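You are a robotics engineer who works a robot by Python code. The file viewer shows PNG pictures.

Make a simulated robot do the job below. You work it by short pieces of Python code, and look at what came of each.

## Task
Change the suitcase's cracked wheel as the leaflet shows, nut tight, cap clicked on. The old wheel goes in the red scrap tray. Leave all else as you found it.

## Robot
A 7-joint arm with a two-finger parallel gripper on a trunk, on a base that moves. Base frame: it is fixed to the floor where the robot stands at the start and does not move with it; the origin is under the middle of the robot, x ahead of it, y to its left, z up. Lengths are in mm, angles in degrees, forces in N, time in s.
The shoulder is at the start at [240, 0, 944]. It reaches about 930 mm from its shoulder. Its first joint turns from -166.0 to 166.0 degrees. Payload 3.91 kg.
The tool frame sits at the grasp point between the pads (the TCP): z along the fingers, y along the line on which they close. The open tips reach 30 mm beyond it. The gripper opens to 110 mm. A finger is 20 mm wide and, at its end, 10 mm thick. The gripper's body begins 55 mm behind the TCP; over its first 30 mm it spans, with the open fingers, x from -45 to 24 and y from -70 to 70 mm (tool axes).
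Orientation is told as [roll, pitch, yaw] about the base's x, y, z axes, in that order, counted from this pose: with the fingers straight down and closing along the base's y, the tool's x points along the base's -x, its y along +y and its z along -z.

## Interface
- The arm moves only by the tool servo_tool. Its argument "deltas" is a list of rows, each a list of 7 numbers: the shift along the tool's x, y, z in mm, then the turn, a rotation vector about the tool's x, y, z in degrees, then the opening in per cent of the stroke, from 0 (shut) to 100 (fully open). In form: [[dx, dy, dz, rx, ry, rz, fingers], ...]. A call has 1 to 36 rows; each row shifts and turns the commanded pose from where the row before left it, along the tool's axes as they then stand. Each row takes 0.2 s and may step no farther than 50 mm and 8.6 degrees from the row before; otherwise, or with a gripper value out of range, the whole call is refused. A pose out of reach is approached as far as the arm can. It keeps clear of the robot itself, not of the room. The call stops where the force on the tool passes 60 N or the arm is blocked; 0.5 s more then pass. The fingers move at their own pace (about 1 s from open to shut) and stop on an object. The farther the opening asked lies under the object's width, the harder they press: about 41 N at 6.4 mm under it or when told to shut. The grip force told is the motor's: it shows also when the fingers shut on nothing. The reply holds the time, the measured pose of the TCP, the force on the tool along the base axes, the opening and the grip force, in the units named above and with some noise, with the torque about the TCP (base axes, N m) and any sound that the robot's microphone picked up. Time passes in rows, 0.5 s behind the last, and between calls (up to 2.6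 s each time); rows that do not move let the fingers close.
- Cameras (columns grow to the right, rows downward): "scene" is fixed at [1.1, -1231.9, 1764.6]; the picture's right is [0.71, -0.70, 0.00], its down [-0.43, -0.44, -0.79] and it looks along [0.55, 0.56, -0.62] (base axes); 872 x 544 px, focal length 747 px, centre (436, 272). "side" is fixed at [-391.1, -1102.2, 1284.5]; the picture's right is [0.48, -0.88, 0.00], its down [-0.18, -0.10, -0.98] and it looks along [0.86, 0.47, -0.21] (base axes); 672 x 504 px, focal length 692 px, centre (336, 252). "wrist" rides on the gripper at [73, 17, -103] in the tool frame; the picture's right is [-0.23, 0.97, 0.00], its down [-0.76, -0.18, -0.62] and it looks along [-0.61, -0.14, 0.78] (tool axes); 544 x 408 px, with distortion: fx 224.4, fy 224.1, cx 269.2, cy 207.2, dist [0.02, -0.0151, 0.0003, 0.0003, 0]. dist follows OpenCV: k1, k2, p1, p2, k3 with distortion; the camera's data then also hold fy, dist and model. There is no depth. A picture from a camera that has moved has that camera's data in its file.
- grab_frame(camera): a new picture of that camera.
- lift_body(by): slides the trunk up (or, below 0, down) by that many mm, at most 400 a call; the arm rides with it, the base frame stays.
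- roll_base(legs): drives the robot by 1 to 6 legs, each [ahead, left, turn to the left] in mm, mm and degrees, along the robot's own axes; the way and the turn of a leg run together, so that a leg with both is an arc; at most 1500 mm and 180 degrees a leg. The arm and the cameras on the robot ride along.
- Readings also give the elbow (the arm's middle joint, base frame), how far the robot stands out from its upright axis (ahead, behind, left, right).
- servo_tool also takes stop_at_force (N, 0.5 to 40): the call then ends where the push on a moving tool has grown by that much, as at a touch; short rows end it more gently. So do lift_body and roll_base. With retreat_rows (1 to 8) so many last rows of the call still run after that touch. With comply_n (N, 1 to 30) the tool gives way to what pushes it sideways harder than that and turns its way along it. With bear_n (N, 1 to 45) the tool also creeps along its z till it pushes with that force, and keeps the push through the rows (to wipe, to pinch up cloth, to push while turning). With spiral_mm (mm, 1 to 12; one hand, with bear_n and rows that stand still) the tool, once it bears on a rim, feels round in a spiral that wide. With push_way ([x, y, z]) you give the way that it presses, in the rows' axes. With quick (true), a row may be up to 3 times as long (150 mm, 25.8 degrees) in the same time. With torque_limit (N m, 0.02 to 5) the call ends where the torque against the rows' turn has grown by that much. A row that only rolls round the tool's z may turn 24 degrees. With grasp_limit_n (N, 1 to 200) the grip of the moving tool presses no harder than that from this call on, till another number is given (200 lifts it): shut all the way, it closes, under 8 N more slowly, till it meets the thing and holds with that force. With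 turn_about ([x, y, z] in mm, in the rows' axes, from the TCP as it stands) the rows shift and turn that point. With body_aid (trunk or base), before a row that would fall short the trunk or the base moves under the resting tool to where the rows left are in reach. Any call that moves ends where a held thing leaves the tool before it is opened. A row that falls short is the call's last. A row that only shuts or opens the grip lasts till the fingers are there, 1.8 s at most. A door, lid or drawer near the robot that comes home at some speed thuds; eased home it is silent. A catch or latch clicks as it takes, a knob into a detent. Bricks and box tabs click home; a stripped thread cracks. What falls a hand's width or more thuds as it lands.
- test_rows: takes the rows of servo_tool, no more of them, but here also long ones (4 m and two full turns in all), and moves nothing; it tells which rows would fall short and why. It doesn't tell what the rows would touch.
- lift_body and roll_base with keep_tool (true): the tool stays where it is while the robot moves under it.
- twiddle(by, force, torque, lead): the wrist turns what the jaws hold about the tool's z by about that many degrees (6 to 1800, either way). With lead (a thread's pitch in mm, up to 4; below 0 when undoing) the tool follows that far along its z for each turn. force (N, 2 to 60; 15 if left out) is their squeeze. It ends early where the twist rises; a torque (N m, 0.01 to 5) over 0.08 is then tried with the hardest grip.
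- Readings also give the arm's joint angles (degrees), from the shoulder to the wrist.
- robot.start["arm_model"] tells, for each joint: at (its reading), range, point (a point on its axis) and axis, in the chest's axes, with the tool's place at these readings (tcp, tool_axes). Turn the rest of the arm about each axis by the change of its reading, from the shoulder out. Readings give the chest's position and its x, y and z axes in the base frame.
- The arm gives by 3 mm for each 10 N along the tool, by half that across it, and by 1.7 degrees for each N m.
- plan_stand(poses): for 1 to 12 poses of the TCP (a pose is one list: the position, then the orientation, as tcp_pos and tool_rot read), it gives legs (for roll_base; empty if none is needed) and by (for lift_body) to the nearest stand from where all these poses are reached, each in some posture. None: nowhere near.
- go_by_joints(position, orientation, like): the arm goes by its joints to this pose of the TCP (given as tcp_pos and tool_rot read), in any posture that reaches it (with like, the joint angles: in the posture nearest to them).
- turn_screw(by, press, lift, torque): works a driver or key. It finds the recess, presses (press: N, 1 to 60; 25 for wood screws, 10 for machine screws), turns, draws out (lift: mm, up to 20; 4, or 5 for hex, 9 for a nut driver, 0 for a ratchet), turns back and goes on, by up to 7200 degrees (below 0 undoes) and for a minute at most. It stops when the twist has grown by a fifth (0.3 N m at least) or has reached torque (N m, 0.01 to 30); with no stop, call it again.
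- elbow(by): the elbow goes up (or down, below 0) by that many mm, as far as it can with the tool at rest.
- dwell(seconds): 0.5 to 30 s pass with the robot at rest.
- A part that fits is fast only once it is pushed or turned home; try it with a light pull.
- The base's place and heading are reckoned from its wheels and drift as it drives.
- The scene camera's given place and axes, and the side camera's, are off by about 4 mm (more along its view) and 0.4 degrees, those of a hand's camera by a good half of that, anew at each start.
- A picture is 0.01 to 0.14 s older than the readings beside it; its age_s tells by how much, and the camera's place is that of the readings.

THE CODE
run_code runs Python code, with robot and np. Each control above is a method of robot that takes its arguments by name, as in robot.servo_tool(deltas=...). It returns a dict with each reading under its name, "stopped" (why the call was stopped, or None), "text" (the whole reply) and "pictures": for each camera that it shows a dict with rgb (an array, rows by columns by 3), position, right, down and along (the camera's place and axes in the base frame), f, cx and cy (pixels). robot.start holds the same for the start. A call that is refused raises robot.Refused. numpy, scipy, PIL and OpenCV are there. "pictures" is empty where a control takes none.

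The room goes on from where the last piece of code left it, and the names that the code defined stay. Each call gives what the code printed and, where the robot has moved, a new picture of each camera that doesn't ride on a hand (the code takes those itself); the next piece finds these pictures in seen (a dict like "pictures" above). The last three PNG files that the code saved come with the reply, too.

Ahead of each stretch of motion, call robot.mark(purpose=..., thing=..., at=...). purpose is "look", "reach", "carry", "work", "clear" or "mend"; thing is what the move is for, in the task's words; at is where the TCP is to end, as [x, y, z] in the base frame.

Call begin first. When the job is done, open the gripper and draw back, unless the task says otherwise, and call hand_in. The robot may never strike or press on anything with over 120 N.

Request:
begin()

```text
The code runs in /workdir/runs/start0.
time: 0.0
tcp_pos: [666.2, -34.9, 1124.6]
tool_rot: [-0.1, 0.0, 0.0]
contact_force: [0.2, -0.4, -0.3]
wrist_torque: [0.03, 0.0, 0.03]
width: 110.0
grip_force: 0.1
joint angles: [-49.5, 123.8, 62.3, 85.8, 54.4, 115.2, 126.9]
elbow: [451.6, 201.7, 1159.6]
trunk travel left (down, up): [-459.0, 223.0]
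robot x, y, heading: [1.0, -0.9, -0.1]
stands out: [717.0, 340.0, 340.0, 340.0]
chest position: [139.5, 0.3, 943.7]
chest axes: [[1.0, 0.0, 0.0], [0.0, 1.0, 0.0], [0.0, 0.0, 1.0]]
at 0 s; pictures: scene, side
```

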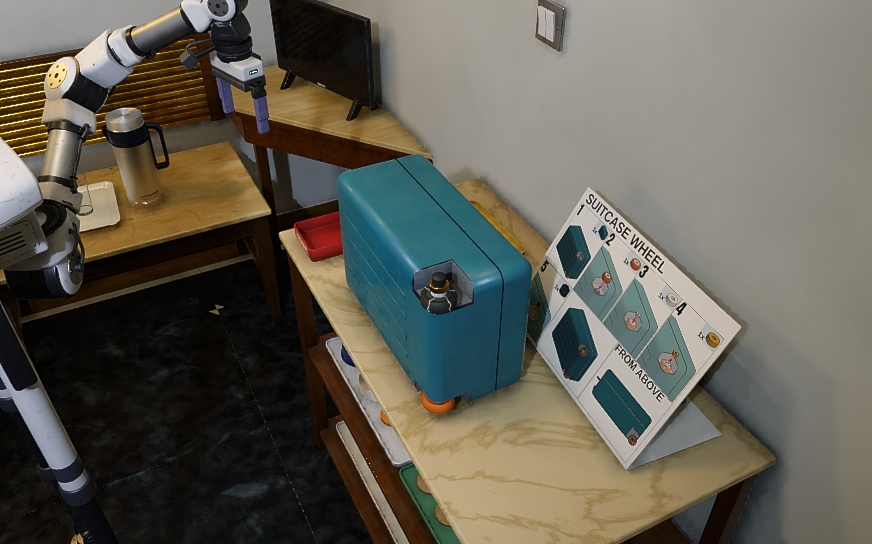

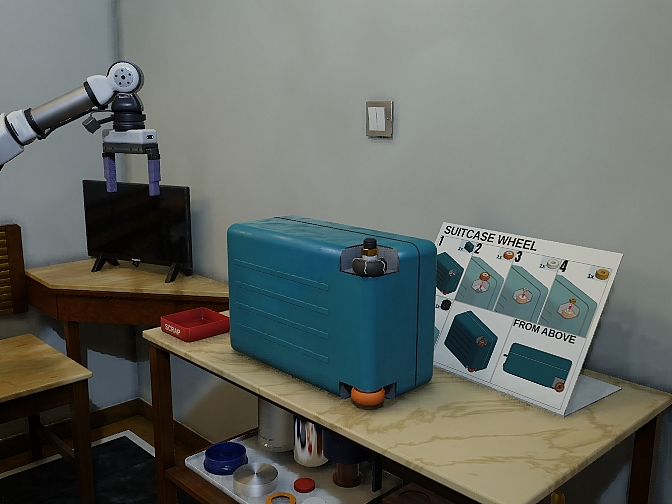

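```python
from PIL import Image
import cv2
print(robot.start.keys())
print(robot.start['arm_model'])
def crop(p, box, s, name):
    im = Image.fromarray(p['rgb'] if isinstance(p,dict) else p).crop(box)
    im = im.resize((int(im.width*s), int(im.height*s)), Image.LANCZOS)
    im.save(name)
S = robot.start['pictures']
print({k:{a:b for a,b in v.items() if a!='rgb'} for k,v in S.items()})
crop(S['scene'], (510,170,760,480), 4, 'a.png')
crop(S['side'], (420,210,640,420), 5, 'b.png')
w = robot.grab_frame(camera='wrist')
print(w['text'])
W0 = w['pictures']['wrist']
print({a:b for a,b in W0.items() if a!='rgb'})
crop(W0,(0,0,544,408),2,'c.png')
```

```text
dict_keys(['stopped', 'text', 'time', 'tcp_pos', 'tool_rot', 'contact_force', 'wrist_torque', 'width', 'grip_force', 'joint angles', 'elbow', 'trunk travel left (down, up)', 'robot x, y, heading', 'stands out', 'chest position', 'chest axes', 'pictures', 'arm_model'])
{'at': [-49.52, 123.76, 62.29, 85.81, 54.44, 115.16, 126.93], 'range': [[-164.0, 164.0], [-66.0, 124.0], [-147.0, 147.0], [2.0, 147.0], [-164.0, 164.0], [-115.0, 115.0], [-172.0, 172.0]], 'point': [[100.0, 0.0, 100.0], [100.0, 0.0, 0.0], [158.3, 68.3, 60.0], [312.1, 200.5, 213.7], [392.4, 141.4, 281.3], [525.6, -35.6, 385.7], [525.6, -35.6, 315.7]], 'axis': [[0.0, 0.0, -1.0], [0.7607, -0.6491, 0.0], [0.5397, 0.6324, 0.5557], [0.6731, 0.0723, -0.736], [0.5437, -0.723, 0.4262], [0.7992, 0.601, -0.0001], [0.0006, -0.001, -1.0]], 'slides': [False, False, False, False, False, False, False], 'tcp': [525.7, -35.8, 180.7], 'tool_axes': [[-1.0, -0.0002, -0.0006], [-0.0002, 1.0, -0.001], [0.0006, -0.001, -1.0]]}
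{'scene': {'position': array([ 1.1000e+00, -1.2319e+03,  1.7646e+03]), 'right': array([ 0.7126, -0.7016,  0.    ]), 'down': array([-0.4323, -0.4391, -0.7876]), 'along': array([ 0.5525,  0.5612, -0.6162]), 'f': 747.3, 'cx': 436.0, 'cy': 272.0, 'age_s': 0.104}, 'wrist': {'position': array([ 592.4,  -18.3, 1227. ]), 'right': array([0.2287, 0.9735, 0.    ]), 'down': array([ 0.7613, -0.1788,  0.6233]), 'along': array([ 0.6068, -0.1425, -0.782 ]), 'f': 224.4, 'cx': 269.2, 'cy': 207.2, 'fy': 224.1, 'dist': array([ 0.02  , -0.0151,  0.0003,  0.0003,  0.    ]), 'model': 'radial', 'age_s': 0.125}, 'side': {'position': array([ -391.1, -1102.2,  1284.5]), 'right': array([ 0.4822, -0.876 ,  0.    ]), 'down': array([-0.1834, -0.1009, -0.9778]), 'along': array([ 0.8566,  0.4716, -0.2093]), 'f': 692.4, 'cx': 336.0, 'cy': 252.0, 'age_s': 0.128}}
taken
{'position': array([ 592.4,  -18.3, 1227. ]), 'right': array([0.2287, 0.9735, 0.    ]), 'down': array([ 0.7613, -0.1788,  0.6233]), 'along': array([ 0.6068, -0.1425, -0.782 ]), 'f': 224.4, 'cx': 269.2, 'cy': 207.2, 'fy': 224.1, 'dist': array([ 0.02  , -0.0151,  0.0003,  0.0003,  0.    ]), 'model': 'radial', 'age_s': 0.125}
at 0 s; pictures: a.png, b.png, c.png
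```

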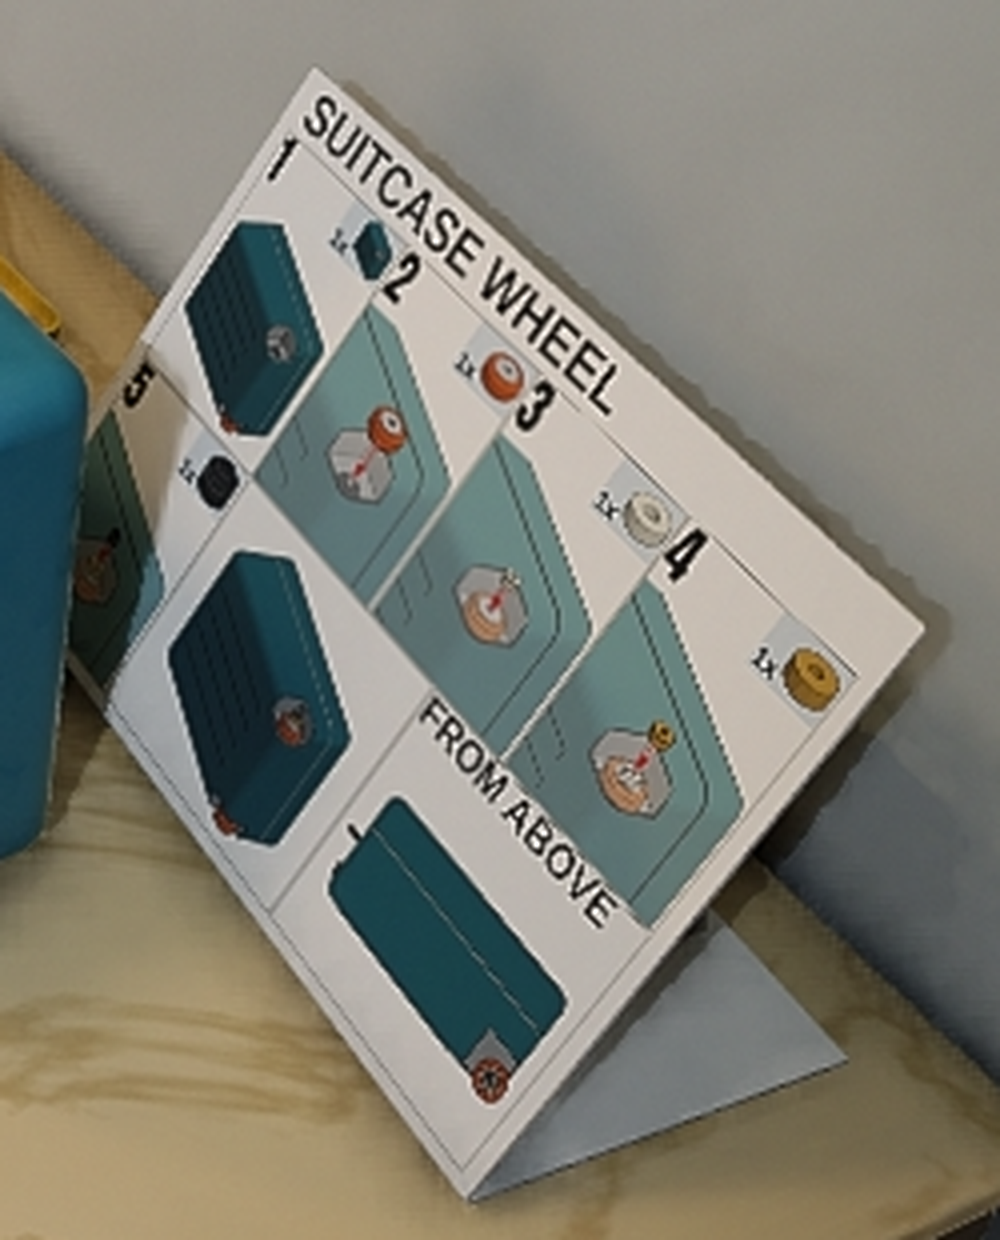

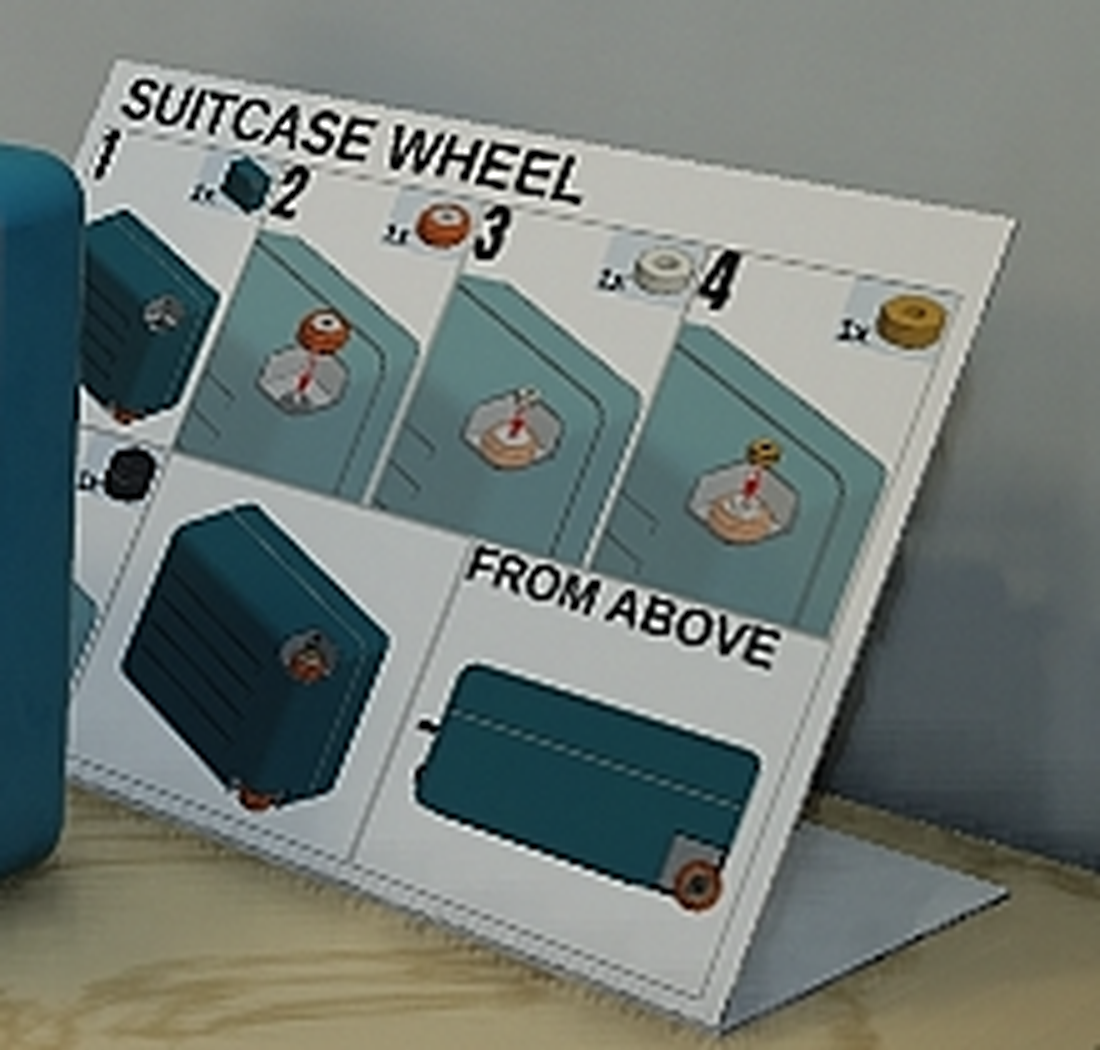

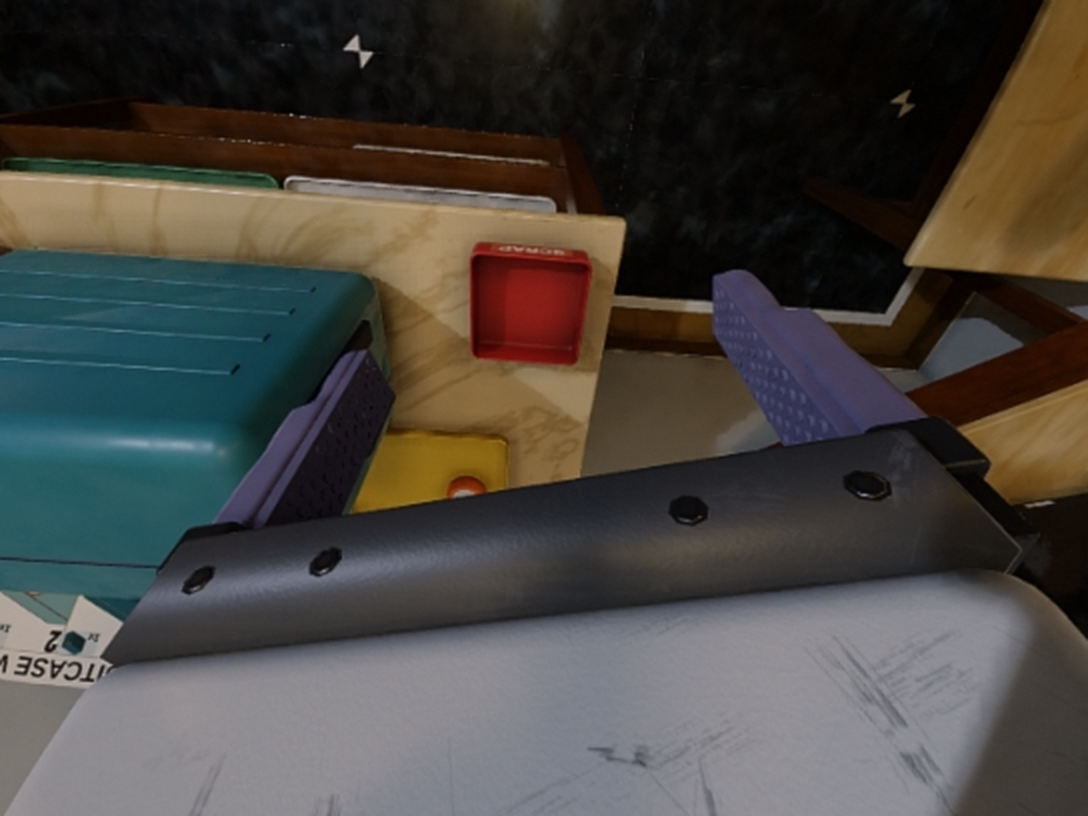

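```python
crop(S['scene'], (400,250,490,330), 12, 'a.png')
crop(S['side'], (330,225,410,290), 14, 'b.png')
crop(S['scene'], (270,140,570,440), 4, 'c.png')
```

```text
at 0 s; pictures: a.png, b.png, c.png
```

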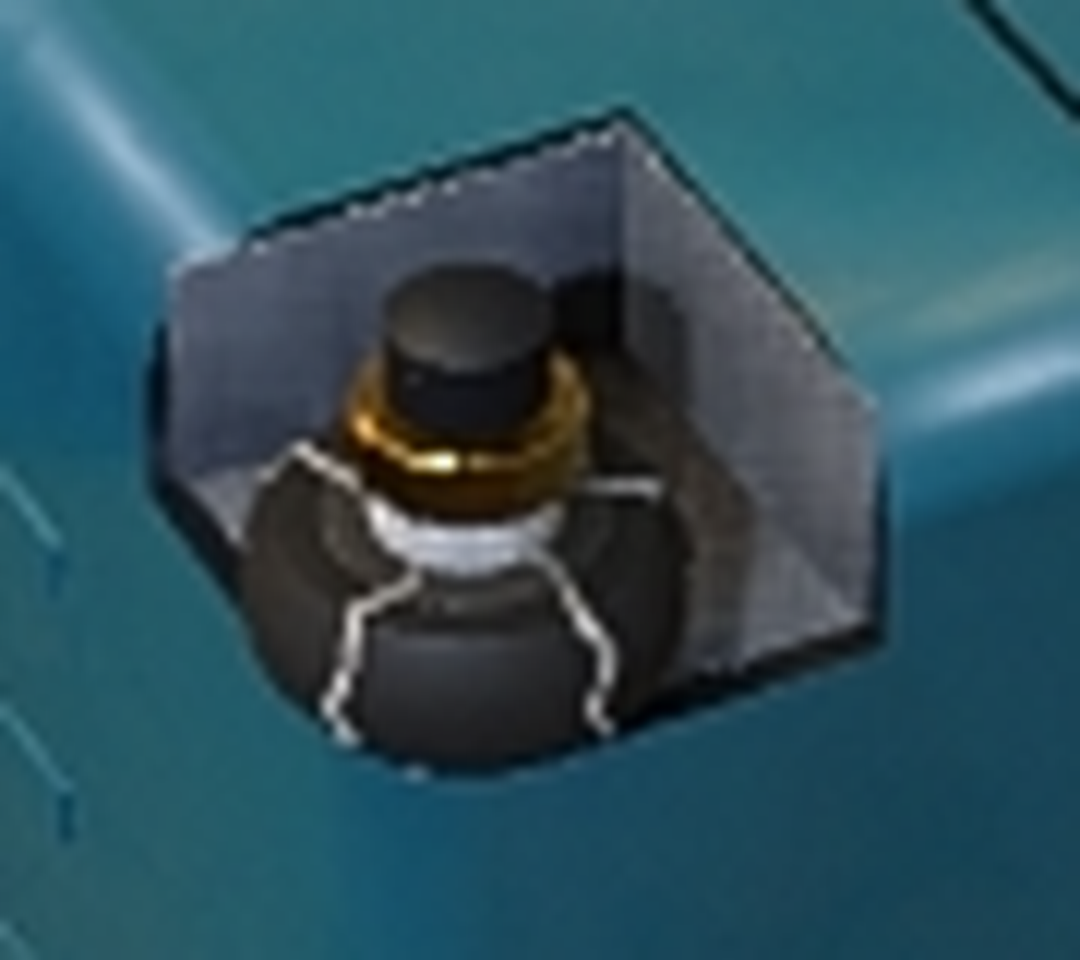

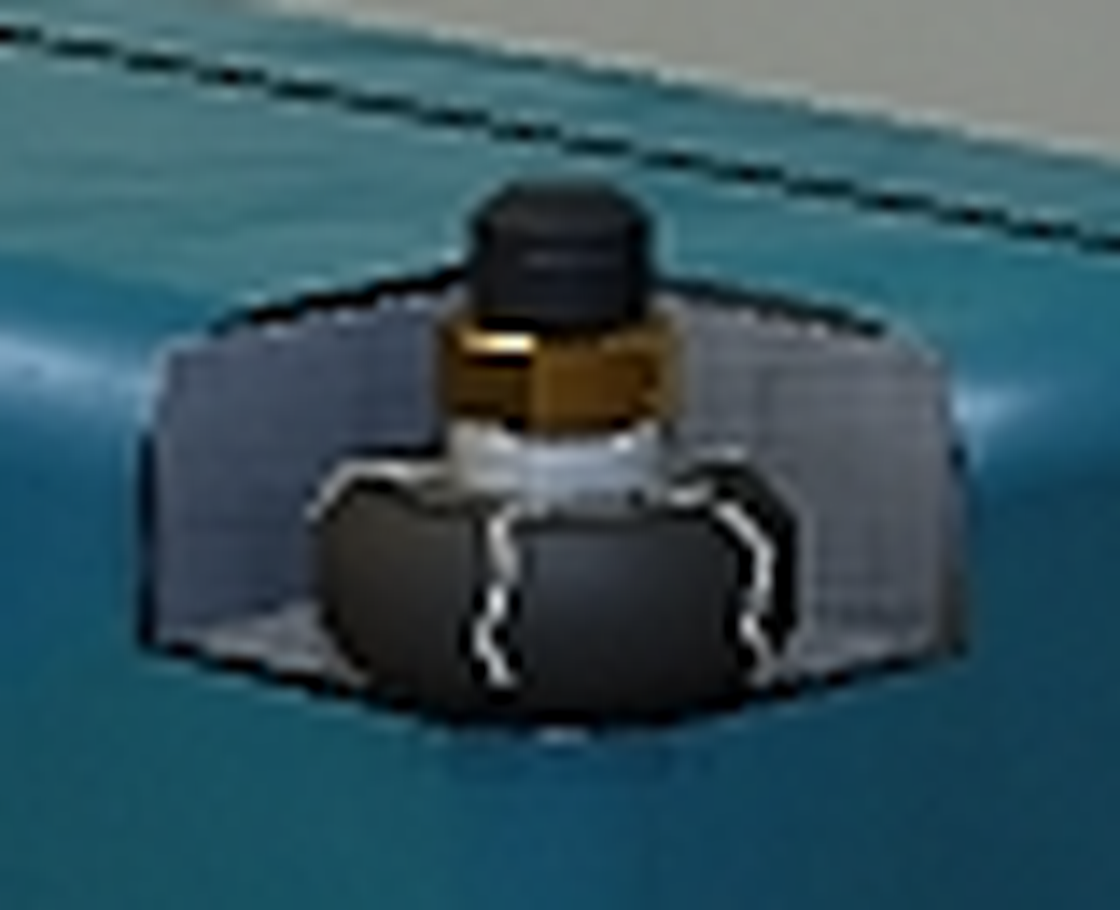

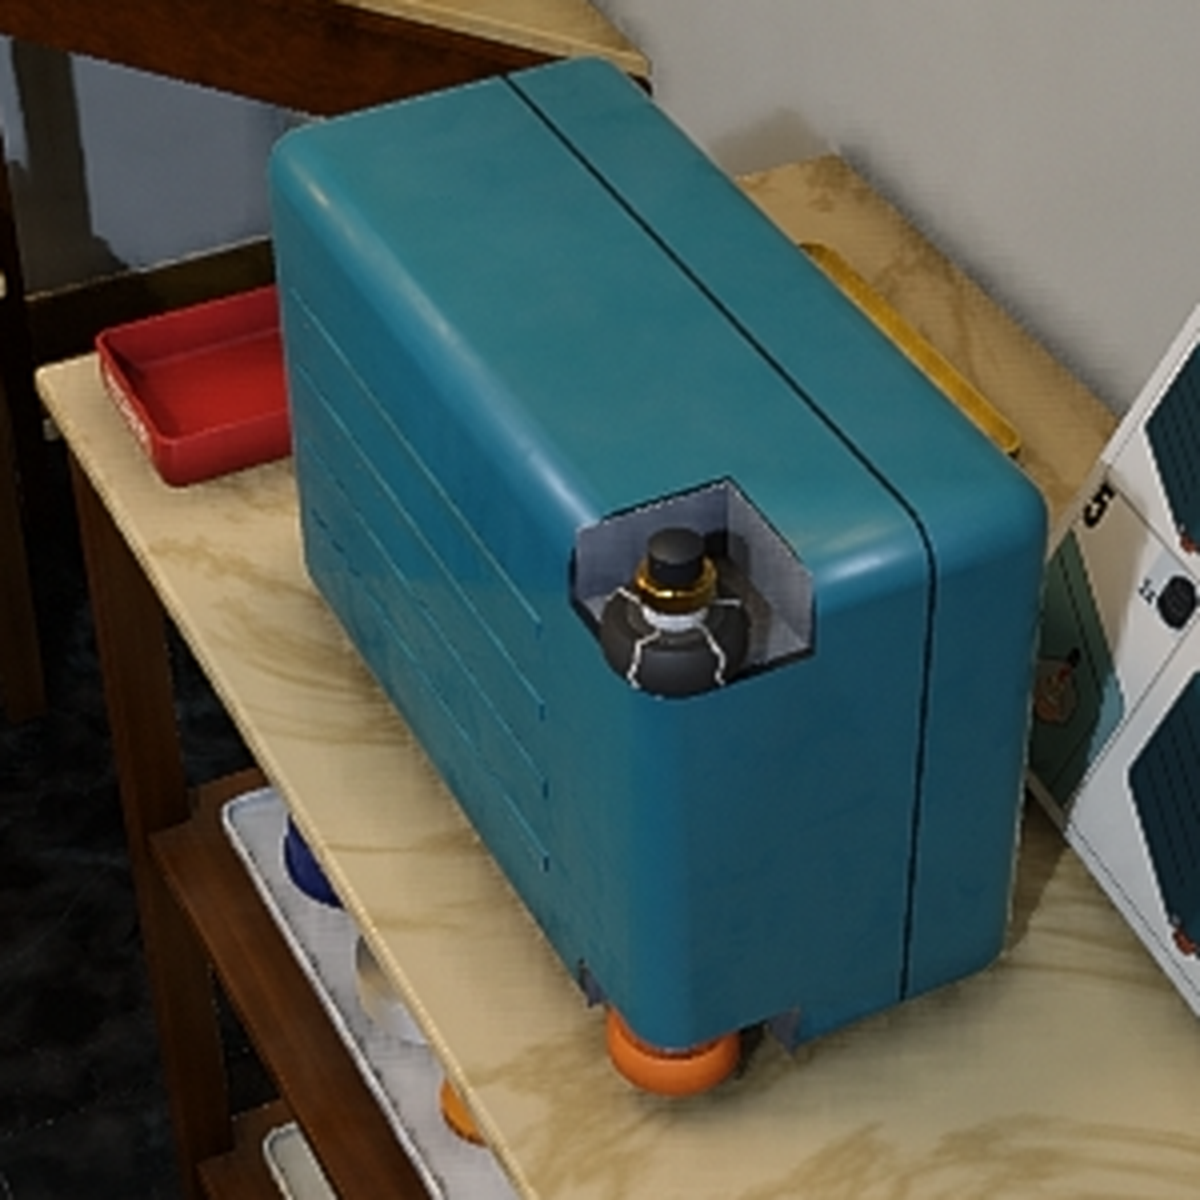

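```python
from scipy.spatial.transform import Rotation as Rot
def ray(p,u,v):
    if 'dist' in p:
        K=np.array([[p['f'],0,p['cx']],[0,p['fy'],p['cy']],[0,0,1]])
        x,y=cv2.undistortPoints(np.array([[[u,v]]],float),K,np.array(p['dist']))[0,0]
    else:
        x=(u-p['cx'])/p['f']; y=(v-p['cy'])/p['f']
    d=x*np.array(p['right'])+y*np.array(p['down'])+np.array(p['along'])
    return np.array(p['position'],float), d/np.linalg.norm(d)
def tri(*obs):
    A=np.zeros((3,3));b=np.zeros(3);R=[]
    for p,u,v in obs:
        o,d=ray(p,u,v);M=np.eye(3)-np.outer(d,d);A+=M;b+=M@o;R.append((o,M))
    X=np.linalg.solve(A,b)
    return X.round(1),[round(float(np.linalg.norm(M@(X-o))),1) for o,M in R]
def onz(p,u,v,z):
    o,d=ray(p,u,v);return (o+d*(z-o[2])/d[2]).round(1)
def proj(p,X):
    X=np.atleast_2d(np.array(X,float))-p['position']
    c=np.stack([X@p['right'],X@p['down'],X@p['along']],1)
    if 'dist' in p:
        K=np.array([[p['f'],0,p['cx']],[0,p['fy'],p['cy']],[0,0,1]])
        return cv2.projectPoints(c,np.zeros(3),np.zeros(3),K,np.array(p['dist']))[0][:,0]
    return np.stack([p['f']*c[:,0]/c[:,2]+p['cx'],p['f']*c[:,1]/c[:,2]+p['cy']],1)
sc,sd=S['scene'],S['side']
def A(u,v): return (sc,400+u/12,250+v/12)
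def B(u,v): return (sd,330+u/14,225+v/14)
print('cap top',tri(A(468,315),B(562,205)))
print('nut mid',tri(A(468,435),B(560,370)))
print('wheel mid',tri(A(465,590),B(557,580)))
print('recess corner top',tri(A(622,120),B(565,260)))
print('recess L bottom',tri(A(160,490),B(145,645)))
print('recess R bottom',tri(A(880,635),B(965,650)))
print('table corner L',tri((sc,279,233),(sd,143,332),(W0,312,109)))
print('table corner far R',tri((sc,776,459),(sd,672,398)))
print('tray corner',tri((sc,294,224),(sd,161,317),(W0,296,127)))
print('tray corner2',tri((sc,310,251),(sd,187,328),(W0,236,124)))
print('leaflet top', tri((sc,588,187),(sd,443,222)), tri((sc,741,326),(sd,623,254)), tri((sc,627,470),(sd,564,416)))
```

```text
cap top (array([ 624.6, -606.5, 1064.5]), [1.3, 1.3])
nut mid (array([ 625.2, -606. , 1044.4]), [1.4, 1.4])
wheel mid (array([ 624.8, -606. , 1018.8]), [1.4, 1.4])
recess corner top (array([ 685.8, -575.6, 1044.9]), [2.9, 2.9])
recess L bottom (array([ 621.9, -551.5, 1005.1]), [1.5, 1.5])
recess R bottom (array([ 668.3, -639.7, 1005.1]), [2.0, 2.0])
table corner L (array([734.8,  32.7, 767.5]), [3.1, 3.2, 4.1])
table corner far R (array([  957.5, -1068.7,   752.1]), [1.2, 1.2])
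tray corner (array([752.4,  -6.2, 803.3]), [3.8, 4.8, 7.7])
tray corner2 (array([ 718.7, -113.5,  803. ]), [1.5, 4.2, 5.1])
leaflet top (array([1041.1, -581.1, 1030.6]), [1.7, 1.7]) (array([ 888.8, -968.6, 1028.1]), [2.6, 2.6]) (array([ 750.4, -913.1,  767.3]), [2.2, 2.2])
at 0 s; pictures: none, as the robot has not moved
```

```python
zt=765
print('table front edge', [onz(sc,u,v,zt) for u,v in [(279,233),(360,376),(459,540)]], [onz(sd,u,v,zt) for u,v in [(143,332),(490,497)]], [onz(W0,u,v,zt) for u,v in [(312,109),(150,98),(0,87)]])
print('table back', onz(sc,480,179,zt), onz(sc,776,459,zt))
print('new wheel', onz(W0,233,245,790))
print('yellow tray', onz(W0,254,219,780), onz(W0,195,215,780), onz(sc,473,201,780), onz(sc,525,250,780))
print('red tray', [onz(W0,u/2,v/2,800) for u,v in [(472,250),(592,260),(578,364),(472,357)]])
print('case top', [onz(sc,270+u/4,140+v/4,1040) for u,v in [(275,140),(605,55),(1050,500)]])
print('seam', [onz(sc,270+u/4,140+v/4,1047) for u,v in [(503,77),(900,495)]])
AM=robot.start['arm_model']
q0=np.array(AM['at']);PT=np.array(AM['point']);AX=np.array(AM['axis']);RG=np.array(AM['range'])
def fk(q):
    R=np.eye(3);t=np.zeros(3);pts=[]
    for i in range(7):
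        pts.append(R@PT[i]+t)
        Ri=Rot.from_rotvec(AX[i]/np.linalg.norm(AX[i])*np.radians(q[i]-q0[i])).as_matrix()
        t=R@(PT[i]-Ri@PT[i])+t;R=R@Ri
    return R@np.array(AM['tcp'])+t, R@np.array(AM['tool_axes']).T, np.array(pts)
print(fk(np.zeros(7)))
for yaw in (-66,-21,24):
    r=robot.plan_stand(poses=[[625,-606,1040,0,0,yaw],[625,-606,1150,0,0,yaw],[1010,-230,800,0,0,yaw],[1010,-230,1130,0,0,yaw],[790,-80,810,0,0,yaw]])
    print(r['text'])
```

```text
table front edge [array([740.4,  39.6, 765. ]), array([ 579.4, -444.9,  765. ]), array([ 467.6, -806.8,  765. ])] [array([738.9,  32.8, 765. ]), array([ 449.9, -876.7,  765. ])] [array([731.7,  34.5, 765. ]), array([ 642.3, -261.3,  765. ]), array([ 557.2, -524.8,  765. ])]
table back [1251.6 -123.6  765. ] [  945.7 -1069.5   765. ]
new wheel [1043.1 -231.   790. ]
yellow tray [ 969.1 -148.3  780. ] [ 920.3 -294.6  780. ] [1144.8 -198.5  780. ] [1080.5 -417.4  780. ]
red tray [array([ 716.9, -111.6,  800. ]), array([752. ,  -3.3, 800. ]), array([863.7, -36.6, 800. ]), array([ 828. , -148.9,  800. ])]
case top [array([ 728.4, -231.6, 1040. ]), array([ 895.6, -281.8, 1040. ]), array([ 773. , -666.9, 1040. ])]
seam [array([ 837. , -272.1, 1047. ]), array([ 725.8, -628.7, 1047. ])]
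(array([ 1.00067259e+02, -2.02102903e-01, -9.25108118e+02]), array([[-1.00000019e+00, -1.18948243e-04,  4.71738077e-07],
       [-1.18348263e-04,  1.00000051e+00, -8.70290269e-05],
       [-6.61437986e-07, -8.69090686e-05, -1.00000068e+00]]), array([[ 1.00000000e+02,  0.00000000e+00,  1.00000000e+02],
       [ 1.00000000e+02,  0.00000000e+00,  0.00000000e+00],
       [ 9.99799271e+01, -1.52821748e-02, -1.07998979e+02],
       [ 1.35206675e+02,  1.99926184e-02, -3.60018908e+02],
       [ 9.99989862e+01, -1.81884295e-02, -4.75219070e+02],
       [ 9.99669777e+01, -1.10768675e-01, -7.20108004e+02],
       [ 1.00048201e+02, -1.25352471e-01, -7.90107956e+02]]))
legs: [[225.0, -150.0, 0.0]]
by: 200.0
legs: [[225.0, -150.0, 0.0]]
by: 200.0
legs: [[225.0, -150.0, 0.0]]
by: 200.0
at 0 s; pictures: scene, side
```

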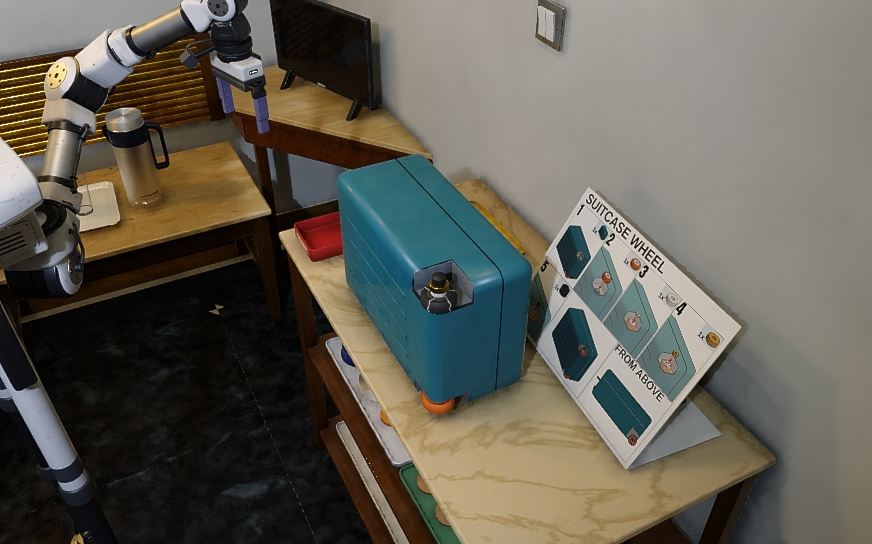

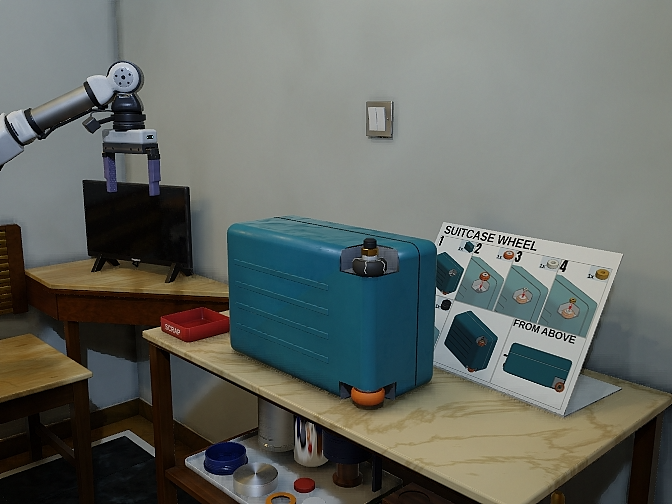

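```python
from scipy.optimize import least_squares
th=np.radians(-17.8); nn=np.array([np.cos(th),np.sin(th),0]); tt=np.array([-np.sin(th),np.cos(th),0])
def T(n,t,z): return n*nn+t*tt+np.array([0,0,z])
def Ti(p): return np.array([p@nn,p@tt,p[2]]).round(1)
R0=np.diag([-1.,1,-1])
def Rof(rpy): return Rot.from_euler('xyz',rpy,degrees=True).as_matrix()@R0
def rpy_of(R): return Rot.from_matrix(R@R0).as_euler('xyz',degrees=True)
def ik(p,R,chest,head,qs):
    Rh=Rot.from_euler('z',head,degrees=True).as_matrix()
    pl=Rh.T@(p-chest);Rl=Rh.T@R
    def f(q):
        a,b,_=fk(q)
        return np.r_[a-pl,300*Rot.from_matrix(b@Rl.T).as_rotvec(),0.003*(q-qs)]
    r=least_squares(f,np.clip(qs,RG[:,0]+3.1,RG[:,1]-3.1),bounds=(RG[:,0]+3,RG[:,1]-3))
    return r.x,np.linalg.norm(r.fun[:6]),Rh@fk(r.x)[2][3]+chest
for bn,bt,hz in [(235,-60,1144),(215,-40,1144)]:
    chest=T(bn+139.5,bt,hz);q=q0.copy()
    print(bn,bt,hz)
    for nm,p,y in [('above',np.array([625,-606,1150.]),27),('nut',np.array([625,-606,1070.]),27),('wheel',np.array([625,-606,1040.]),27),('park',T(830,-220,1078),27),('mid',T(790,0,1110),20),('redup',T(775,172,1110),20),('red',T(775,172,805),20),('new',T(1064,100,805),0),('newup',T(1064,100,1110),0)]:
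        q,e,el=ik(p,Rof([0,0,y]),chest,-17.8,q);print(nm,q.round(0),round(e,1),Ti(el))
```

```text
235 -60 1144
above [-13. 121.  80. 105.  58.  90.  41.] 0.0 [ 780.   -24.7 1334.5]
nut [-12. 116.  88. 111.  65.  83.  37.] 0.0 [ 797.1  -25.7 1304. ]
wheel [-12. 114.  91. 113.  68.  80.  36.] 0.0 [ 803.1  -27.9 1291.8]
park [-41. 112.  79. 121.  66.  87.  53.] 0.0 [ 746.6  132.  1285.2]
mid [-78. 100.  64. 131.  65. 103.  84.] 0.0 [ 578.   277.8 1221.5]
redup [-97.  93.  64. 121.  73. 111. 114.] 0.0 [ 465.1  299.9 1179. ]
red [-103.   75.  104.  124.  111.   87.  119.] 0.0 [ 432.2  283.9 1039.9]
new [-52.  77.  93.  72. 102.  83. 142.] 0.0 [ 718.1  193.7 1059.3]
newup [-50. 100.  77.  69.  86. 106. 142.] 0.0 [ 728.2  188.3 1213.3]
215 -40 1144
above [ -9. 121.  84.  99.  58.  91.  43.] 0.0 [ 762.7  -25.3 1332.8]
nut [ -9. 116.  90. 105.  65.  83.  40.] 0.0 [ 779.6  -25.2 1301.9]
wheel [ -8. 114.  93. 107.  67.  81.  39.] 0.0 [ 785.5  -26.9 1289.4]
park [-37. 113.  82. 116.  66.  86.  55.] 0.0 [ 738.1  129.8 1291. ]
mid [-74. 103.  66. 128.  65. 100.  83.] 0.0 [ 581.2  285.4 1238.4]
redup [-93.  96.  66. 120.  72. 108. 111.] 0.0 [ 465.9  317.8 1196.3]
red [-97.  77. 105. 123. 109.  85. 114.] 0.0 [ 443.1  309.7 1052.3]
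new [-47.  78.  94.  67. 100.  82. 141.] 0.0 [ 719.2  194.  1066.1]
newup [-45. 101.  79.  64.  85. 105. 142.] 0.0 [ 726.   186.8 1219.6]
at 0 s; pictures: none, as the robot has not moved
```

```python
tgt=T(225,-60,0)[:2]; h=np.radians(-18)
al=Rot.from_euler('z',-h/2).as_matrix()[:2,:2]@tgt/np.sinc(h/2/np.pi)
print(al)
robot.mark(purpose='reach',thing='cap',at=[625,-606,1085])
r=robot.lift_body(by=200);print(r['text'])
r=robot.roll_base(legs=[[float(al[0]),float(al[1]),-18]]);print(r['text'])
last=r
W1=robot.grab_frame(camera='wrist')['pictures']['wrist']
crop(W1,(0,0,544,408),2,'c.png')
```

```text
[214.05140143 -94.10201795]
time: 3.0
tcp_pos: [666.7, -35.7, 1323.5]
tool_rot: [-0.1, 0.0, 0.0]
contact_force: [0.6, -0.8, 0.3]
wrist_torque: [-0.02, 0.01, 0.03]
width: 110.0
grip_force: 0.1
joint angles: [-49.6, 123.6, 62.2, 86.0, 54.5, 115.1, 126.9]
elbow: [450.8, 200.9, 1356.7]
trunk travel left (down, up): [-659.0, 23.0]
robot x, y, heading: [1.0, -0.9, -0.1]
stands out: [717.0, 340.0, 340.0, 340.0]
chest position: [139.8, -0.1, 1144.9]
chest axes: [[1.0, 0.0, -0.0002], [0.0, 1.0, 0.0], [0.0002, 0.0, 1.0]]
time: 5.0
tcp_pos: [813.2, -360.5, 1324.5]
tool_rot: [0.0, 0.1, -18.2]
contact_force: [-0.1, 0.1, 0.7]
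wrist_torque: [0.0, 0.04, -0.04]
width: 110.0
grip_force: 0.1
joint angles: [-49.5, 123.7, 62.2, 85.8, 54.5, 115.2, 126.9]
elbow: [682.5, -70.1, 1357.1]
trunk travel left (down, up): [-659.0, 23.0]
robot x, y, heading: [195.2, -117.8, -18.2]
stands out: [717.0, 340.0, 340.0, 340.0]
chest position: [323.9, -164.6, 1144.7]
chest axes: [[0.9504, -0.3109, -0.0003], [0.3109, 0.9504, 0.0002], [0.0003, -0.0003, 1.0]]
at 5 s; pictures: scene, side, c.png
```

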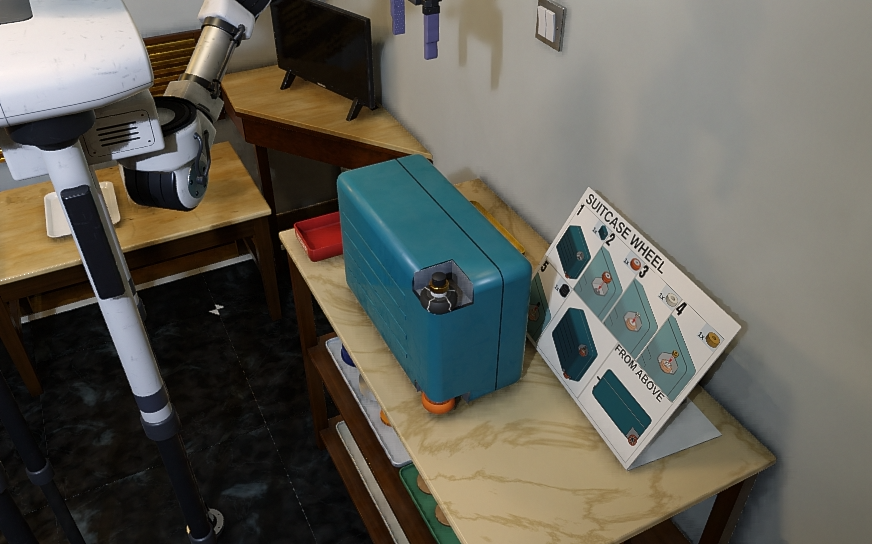

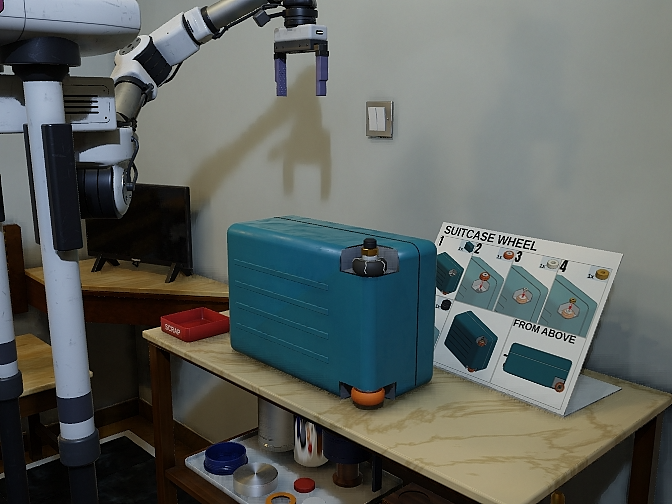

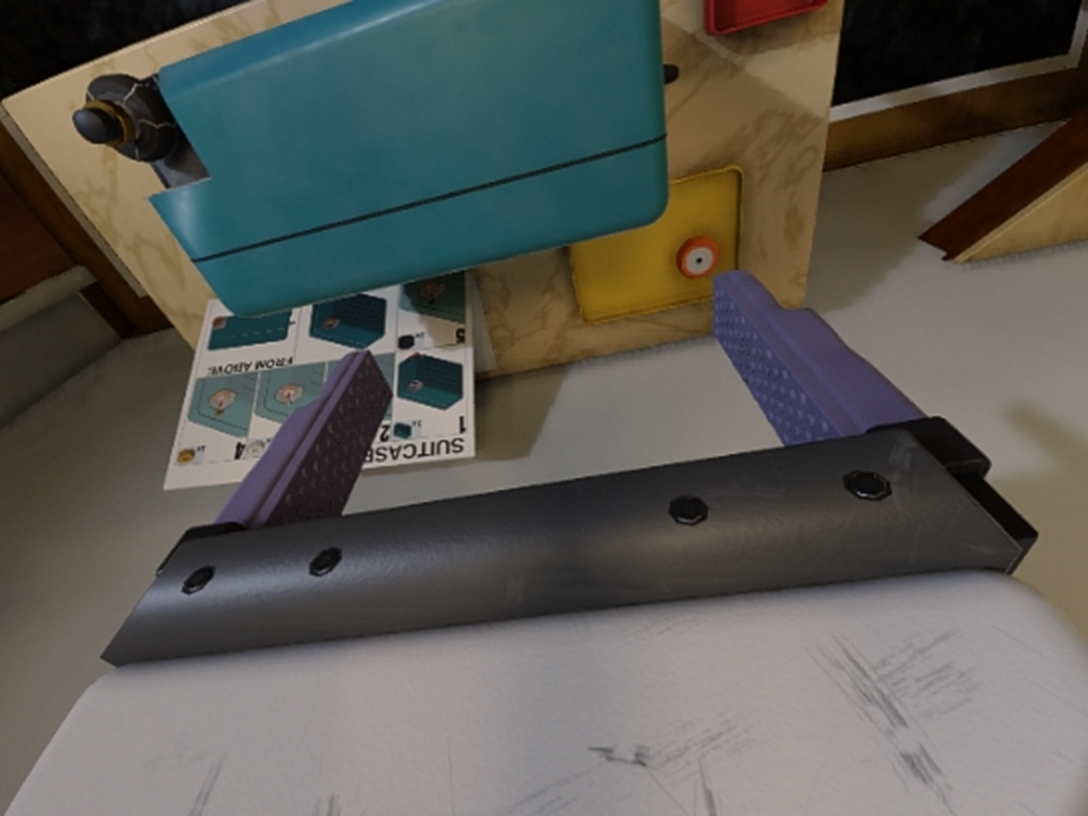

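```python
from scipy.spatial.transform import Slerp
def look(n=8,cam='wrist'):
    ps=[robot.grab_frame(camera=cam)['pictures'][cam] for i in range(n)]
    p=dict(ps[-1]);p['rgb']=np.mean([x['rgb'].astype(float) for x in ps],0).round().astype(np.uint8)
    for k in ('position','right','down','along'): p[k]=np.mean([x[k] for x in ps],0)
    p['sd']=np.std([x['position'] for x in ps],0)
    return p
g=robot.grab_frame(camera='wrist');print(g.keys())
W1=look(10);print(W1['position'],W1['sd'],W1['right'],W1['down'],W1['along'])
Rc=lambda p:np.stack([p['right'],p['down'],p['along']],1)
for p,r_ in((W0,robot.start),(W1,last)):
    Rt=Rof(r_['tool_rot']);print(Rt.T@(p['position']-np.array(r_['tcp_pos'])));print(Rt.T@Rc(p))
print(proj(W1,[624.8,-606.2,1064.5]))
crop(W1,(20,20,120,110),10,'a.png')
crop(W1,(270,70,390,180),9,'b.png')
crop(W1,(70,130,250,250),6,'c.png')
```

```text
dict_keys(['stopped', 'text', 'taken', 'pictures'])
[ 748.2 -322.  1426.2] [1.13686838e-13 0.00000000e+00 2.27373675e-13] [ 0.5183  0.8552 -0.0018] [ 0.6689 -0.404   0.624 ] [ 0.5329 -0.3245 -0.7815]
[  73.8          16.42125309 -102.42881649]
[[-0.2287     -0.7613     -0.6068    ]
 [ 0.97349852 -0.17988759 -0.14113494]
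 [-0.00169908 -0.62298699  0.78224752]]
[  73.95046524   16.27215428 -101.57108686]
[[-0.22526449 -0.76052937 -0.60895584]
 [ 0.97429929 -0.17486788 -0.14182265]
 [ 0.00140684 -0.62532833  0.78043836]]
[[47.35032754 67.34997247]]
at 5 s; pictures: a.png, b.png, c.png
```

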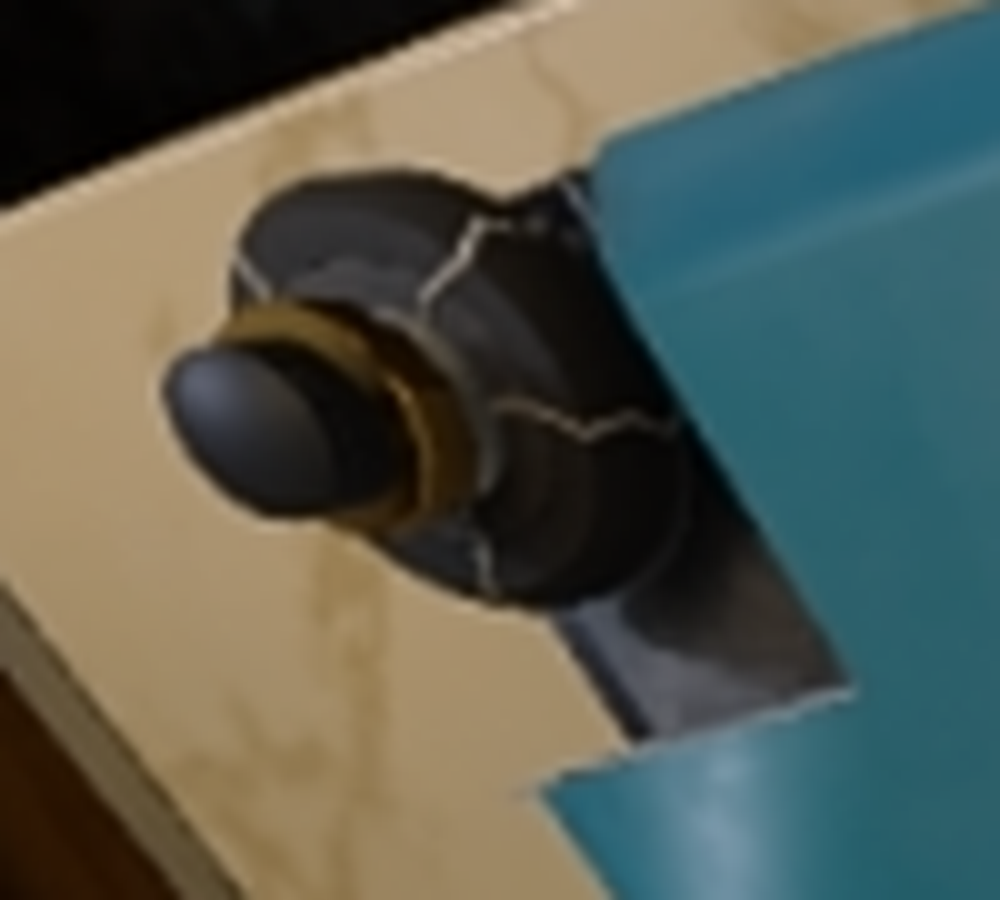

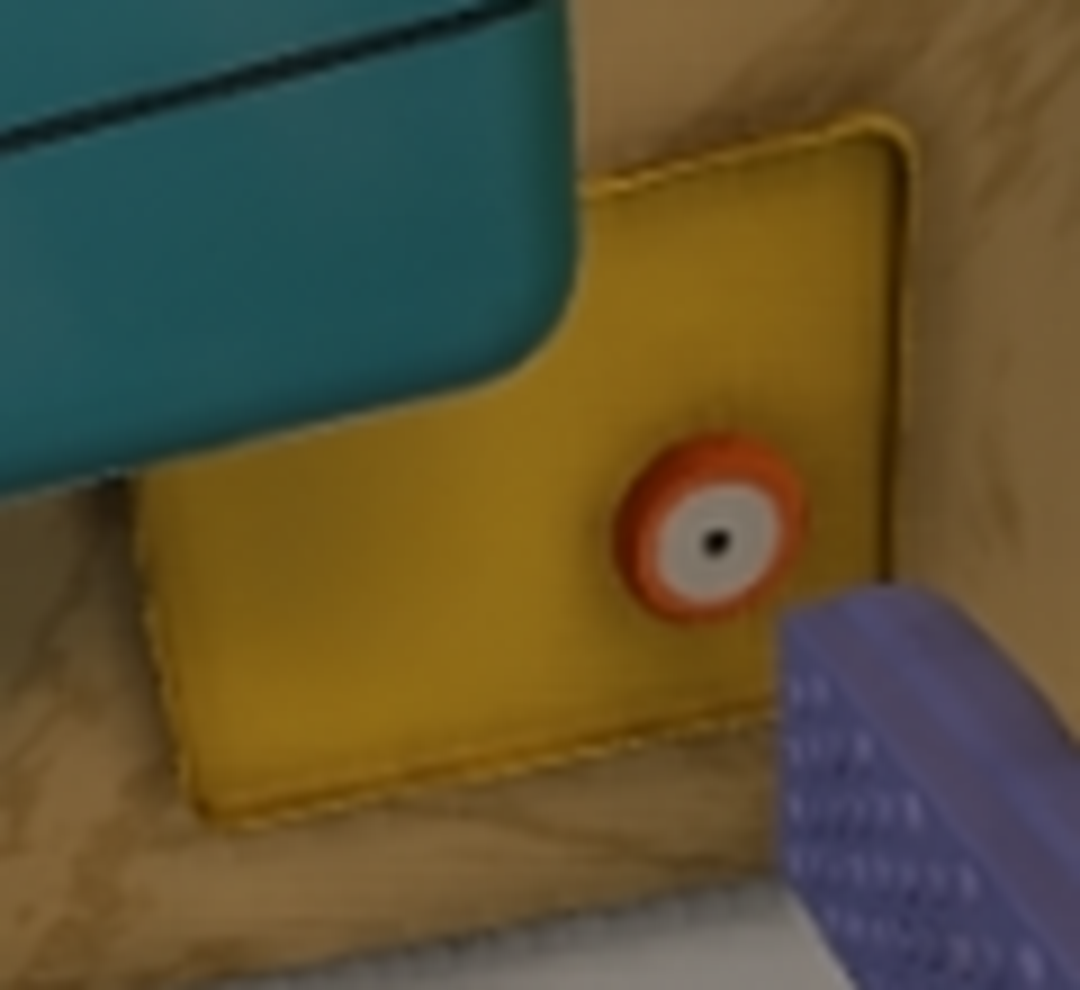

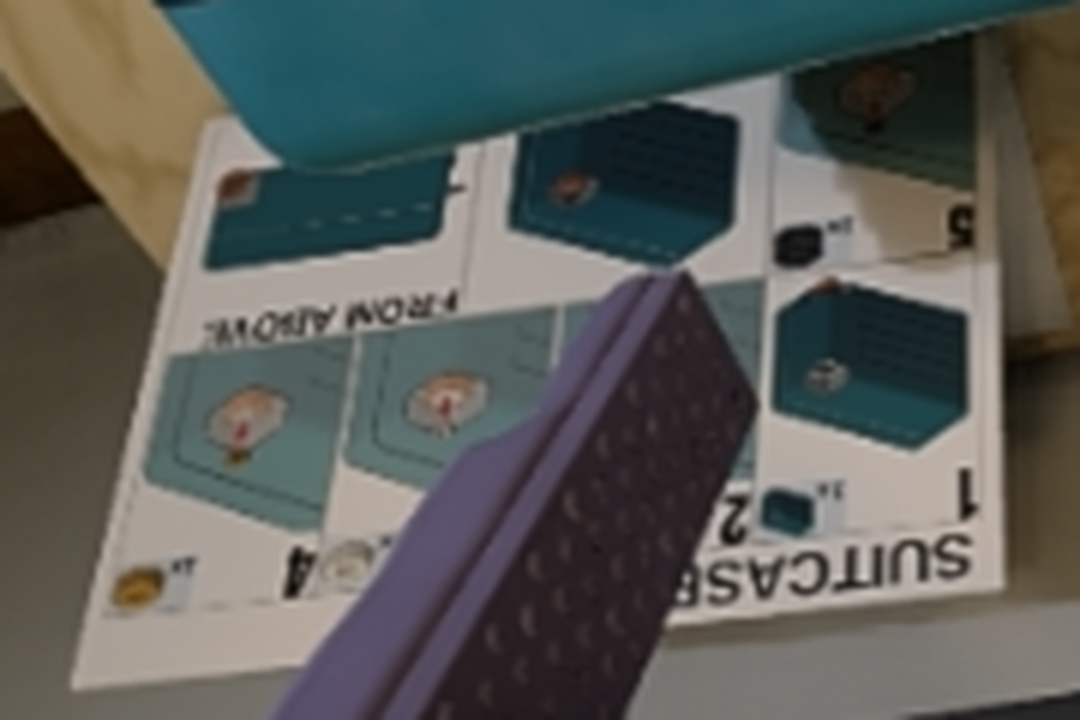

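```python
RCT=np.array([[-0.2287,-0.7613,-0.6068],[0.9735,-0.1788,-0.1425],[0,-0.6233,0.782]]);RCT=Rot.from_matrix(RCT).as_matrix()
PCT=np.array([73.3,16.9,-102.6])
def toolpose(p):
    R=Rot.from_matrix(Rc(p)).as_matrix()@RCT.T
    return p['position']-R@PCT,R
print(onz(W1,44.5,62.5,1064.5), onz(W1,270+716/9-.5,70+541/9-.5,792), toolpose(W1)[0], rpy_of(toolpose(W1)[1]))
cmd={'p':toolpose(W1)[0],'R':toolpose(W1)[1],'w':110.}
def rows_from(poses):
    p,R=cmd['p'],cmd['R'];rows=[]
    for p2,R2,w in poses:
        rows.append([*map(float,R.T@(p2-p)),*map(float,Rot.from_matrix(R.T@R2).as_rotvec(degrees=True)),float(np.clip(w/1.1,0,100))]);p,R=p2,R2
    return rows
def plan(wps,rpy=None,w=None,vmax=40,acc=12,rad=25,rspan=(0,1),wspan=(0,.6),vend=3):
    P=[cmd['p']]+[np.array(x,float) for x in wps]
    pts=[P[0]]
    for i in range(1,len(P)-1):
        a,b,c=P[i-1],P[i],P[i+1];la=np.linalg.norm(b-a);lc=np.linalg.norm(c-b)
        ri=rad[i-1] if hasattr(rad,'__len__') else rad
        s=b+(a-b)/la*min(ri,la*.5);e=b+(c-b)/lc*min(ri,lc*.5)
        pts+=[(1-u)**2*s+2*u*(1-u)*b+u*u*e for u in np.linspace(0,1,15)]
    pts=np.array(pts+[P[-1]]);sl=np.r_[0,np.cumsum(np.linalg.norm(np.diff(pts,axis=0),axis=1))];L=sl[-1]
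    R1=cmd['R'] if rpy is None else Rof(rpy);w1=cmd['w'] if w is None else w
    ang=np.degrees(Rot.from_matrix(cmd['R'].T@R1).magnitude())
    if ang>1: vmax=min(vmax,8.0*L*(rspan[1]-rspan[0])/ang)
    for n in range(1,200):
        v=np.array([min(vmax,vend+acc*(i+.3),vend+acc*(n-1-i)*.8) for i in range(n)])
        if v.sum()>=L:break
    u=np.cumsum(v)/v.sum();sp=Slerp([0,1],Rot.from_matrix([cmd['R'],R1]))
    fr=lambda x,s:float(np.clip((x-s[0])/(s[1]-s[0]),0,1))
    return [(np.array([np.interp(x*L,sl,pts[:,k]) for k in range(3)]),sp(fr(x,rspan)).as_matrix(),w1 if x>=wspan[0] else cmd['w']) for x in u]
def brief(r):
    print('\n'.join(l for l in r['text'].split('\n') if not l.startswith(('chest','stands','robot x','trunk'))))
def run(poses,**k):
    global last
    last=robot.servo_tool(deltas=rows_from(poses),**k)
    cmd['p'],cmd['R'],cmd['w']=poses[-1]
    brief(last)
    if last['stopped']: print('STOPPED',last['stopped'])
    return last
def state(n=6):
    p=look(n);a,b=toolpose(p);print('cam-tcp',a.round(2),rpy_of(b).round(2),'cmd',cmd['p'].round(2),rpy_of(cmd['R']).round(2));return p
ps=plan([[622,-604,1170],[622,-604,1118]],rpy=[0,0,27],w=45,rad=50,rspan=(0,.9))
print(robot.test_rows(deltas=rows_from(ps))['text'])
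```

```text
[ 619.4 -603.7 1064.5] [1057.1 -247.   792. ] [ 812.67201236 -360.92193811 1323.66365349] [ -0.11090622  -0.02402773 -17.99644284]
every row is in reach
at 5 s; pictures: scene, side
```

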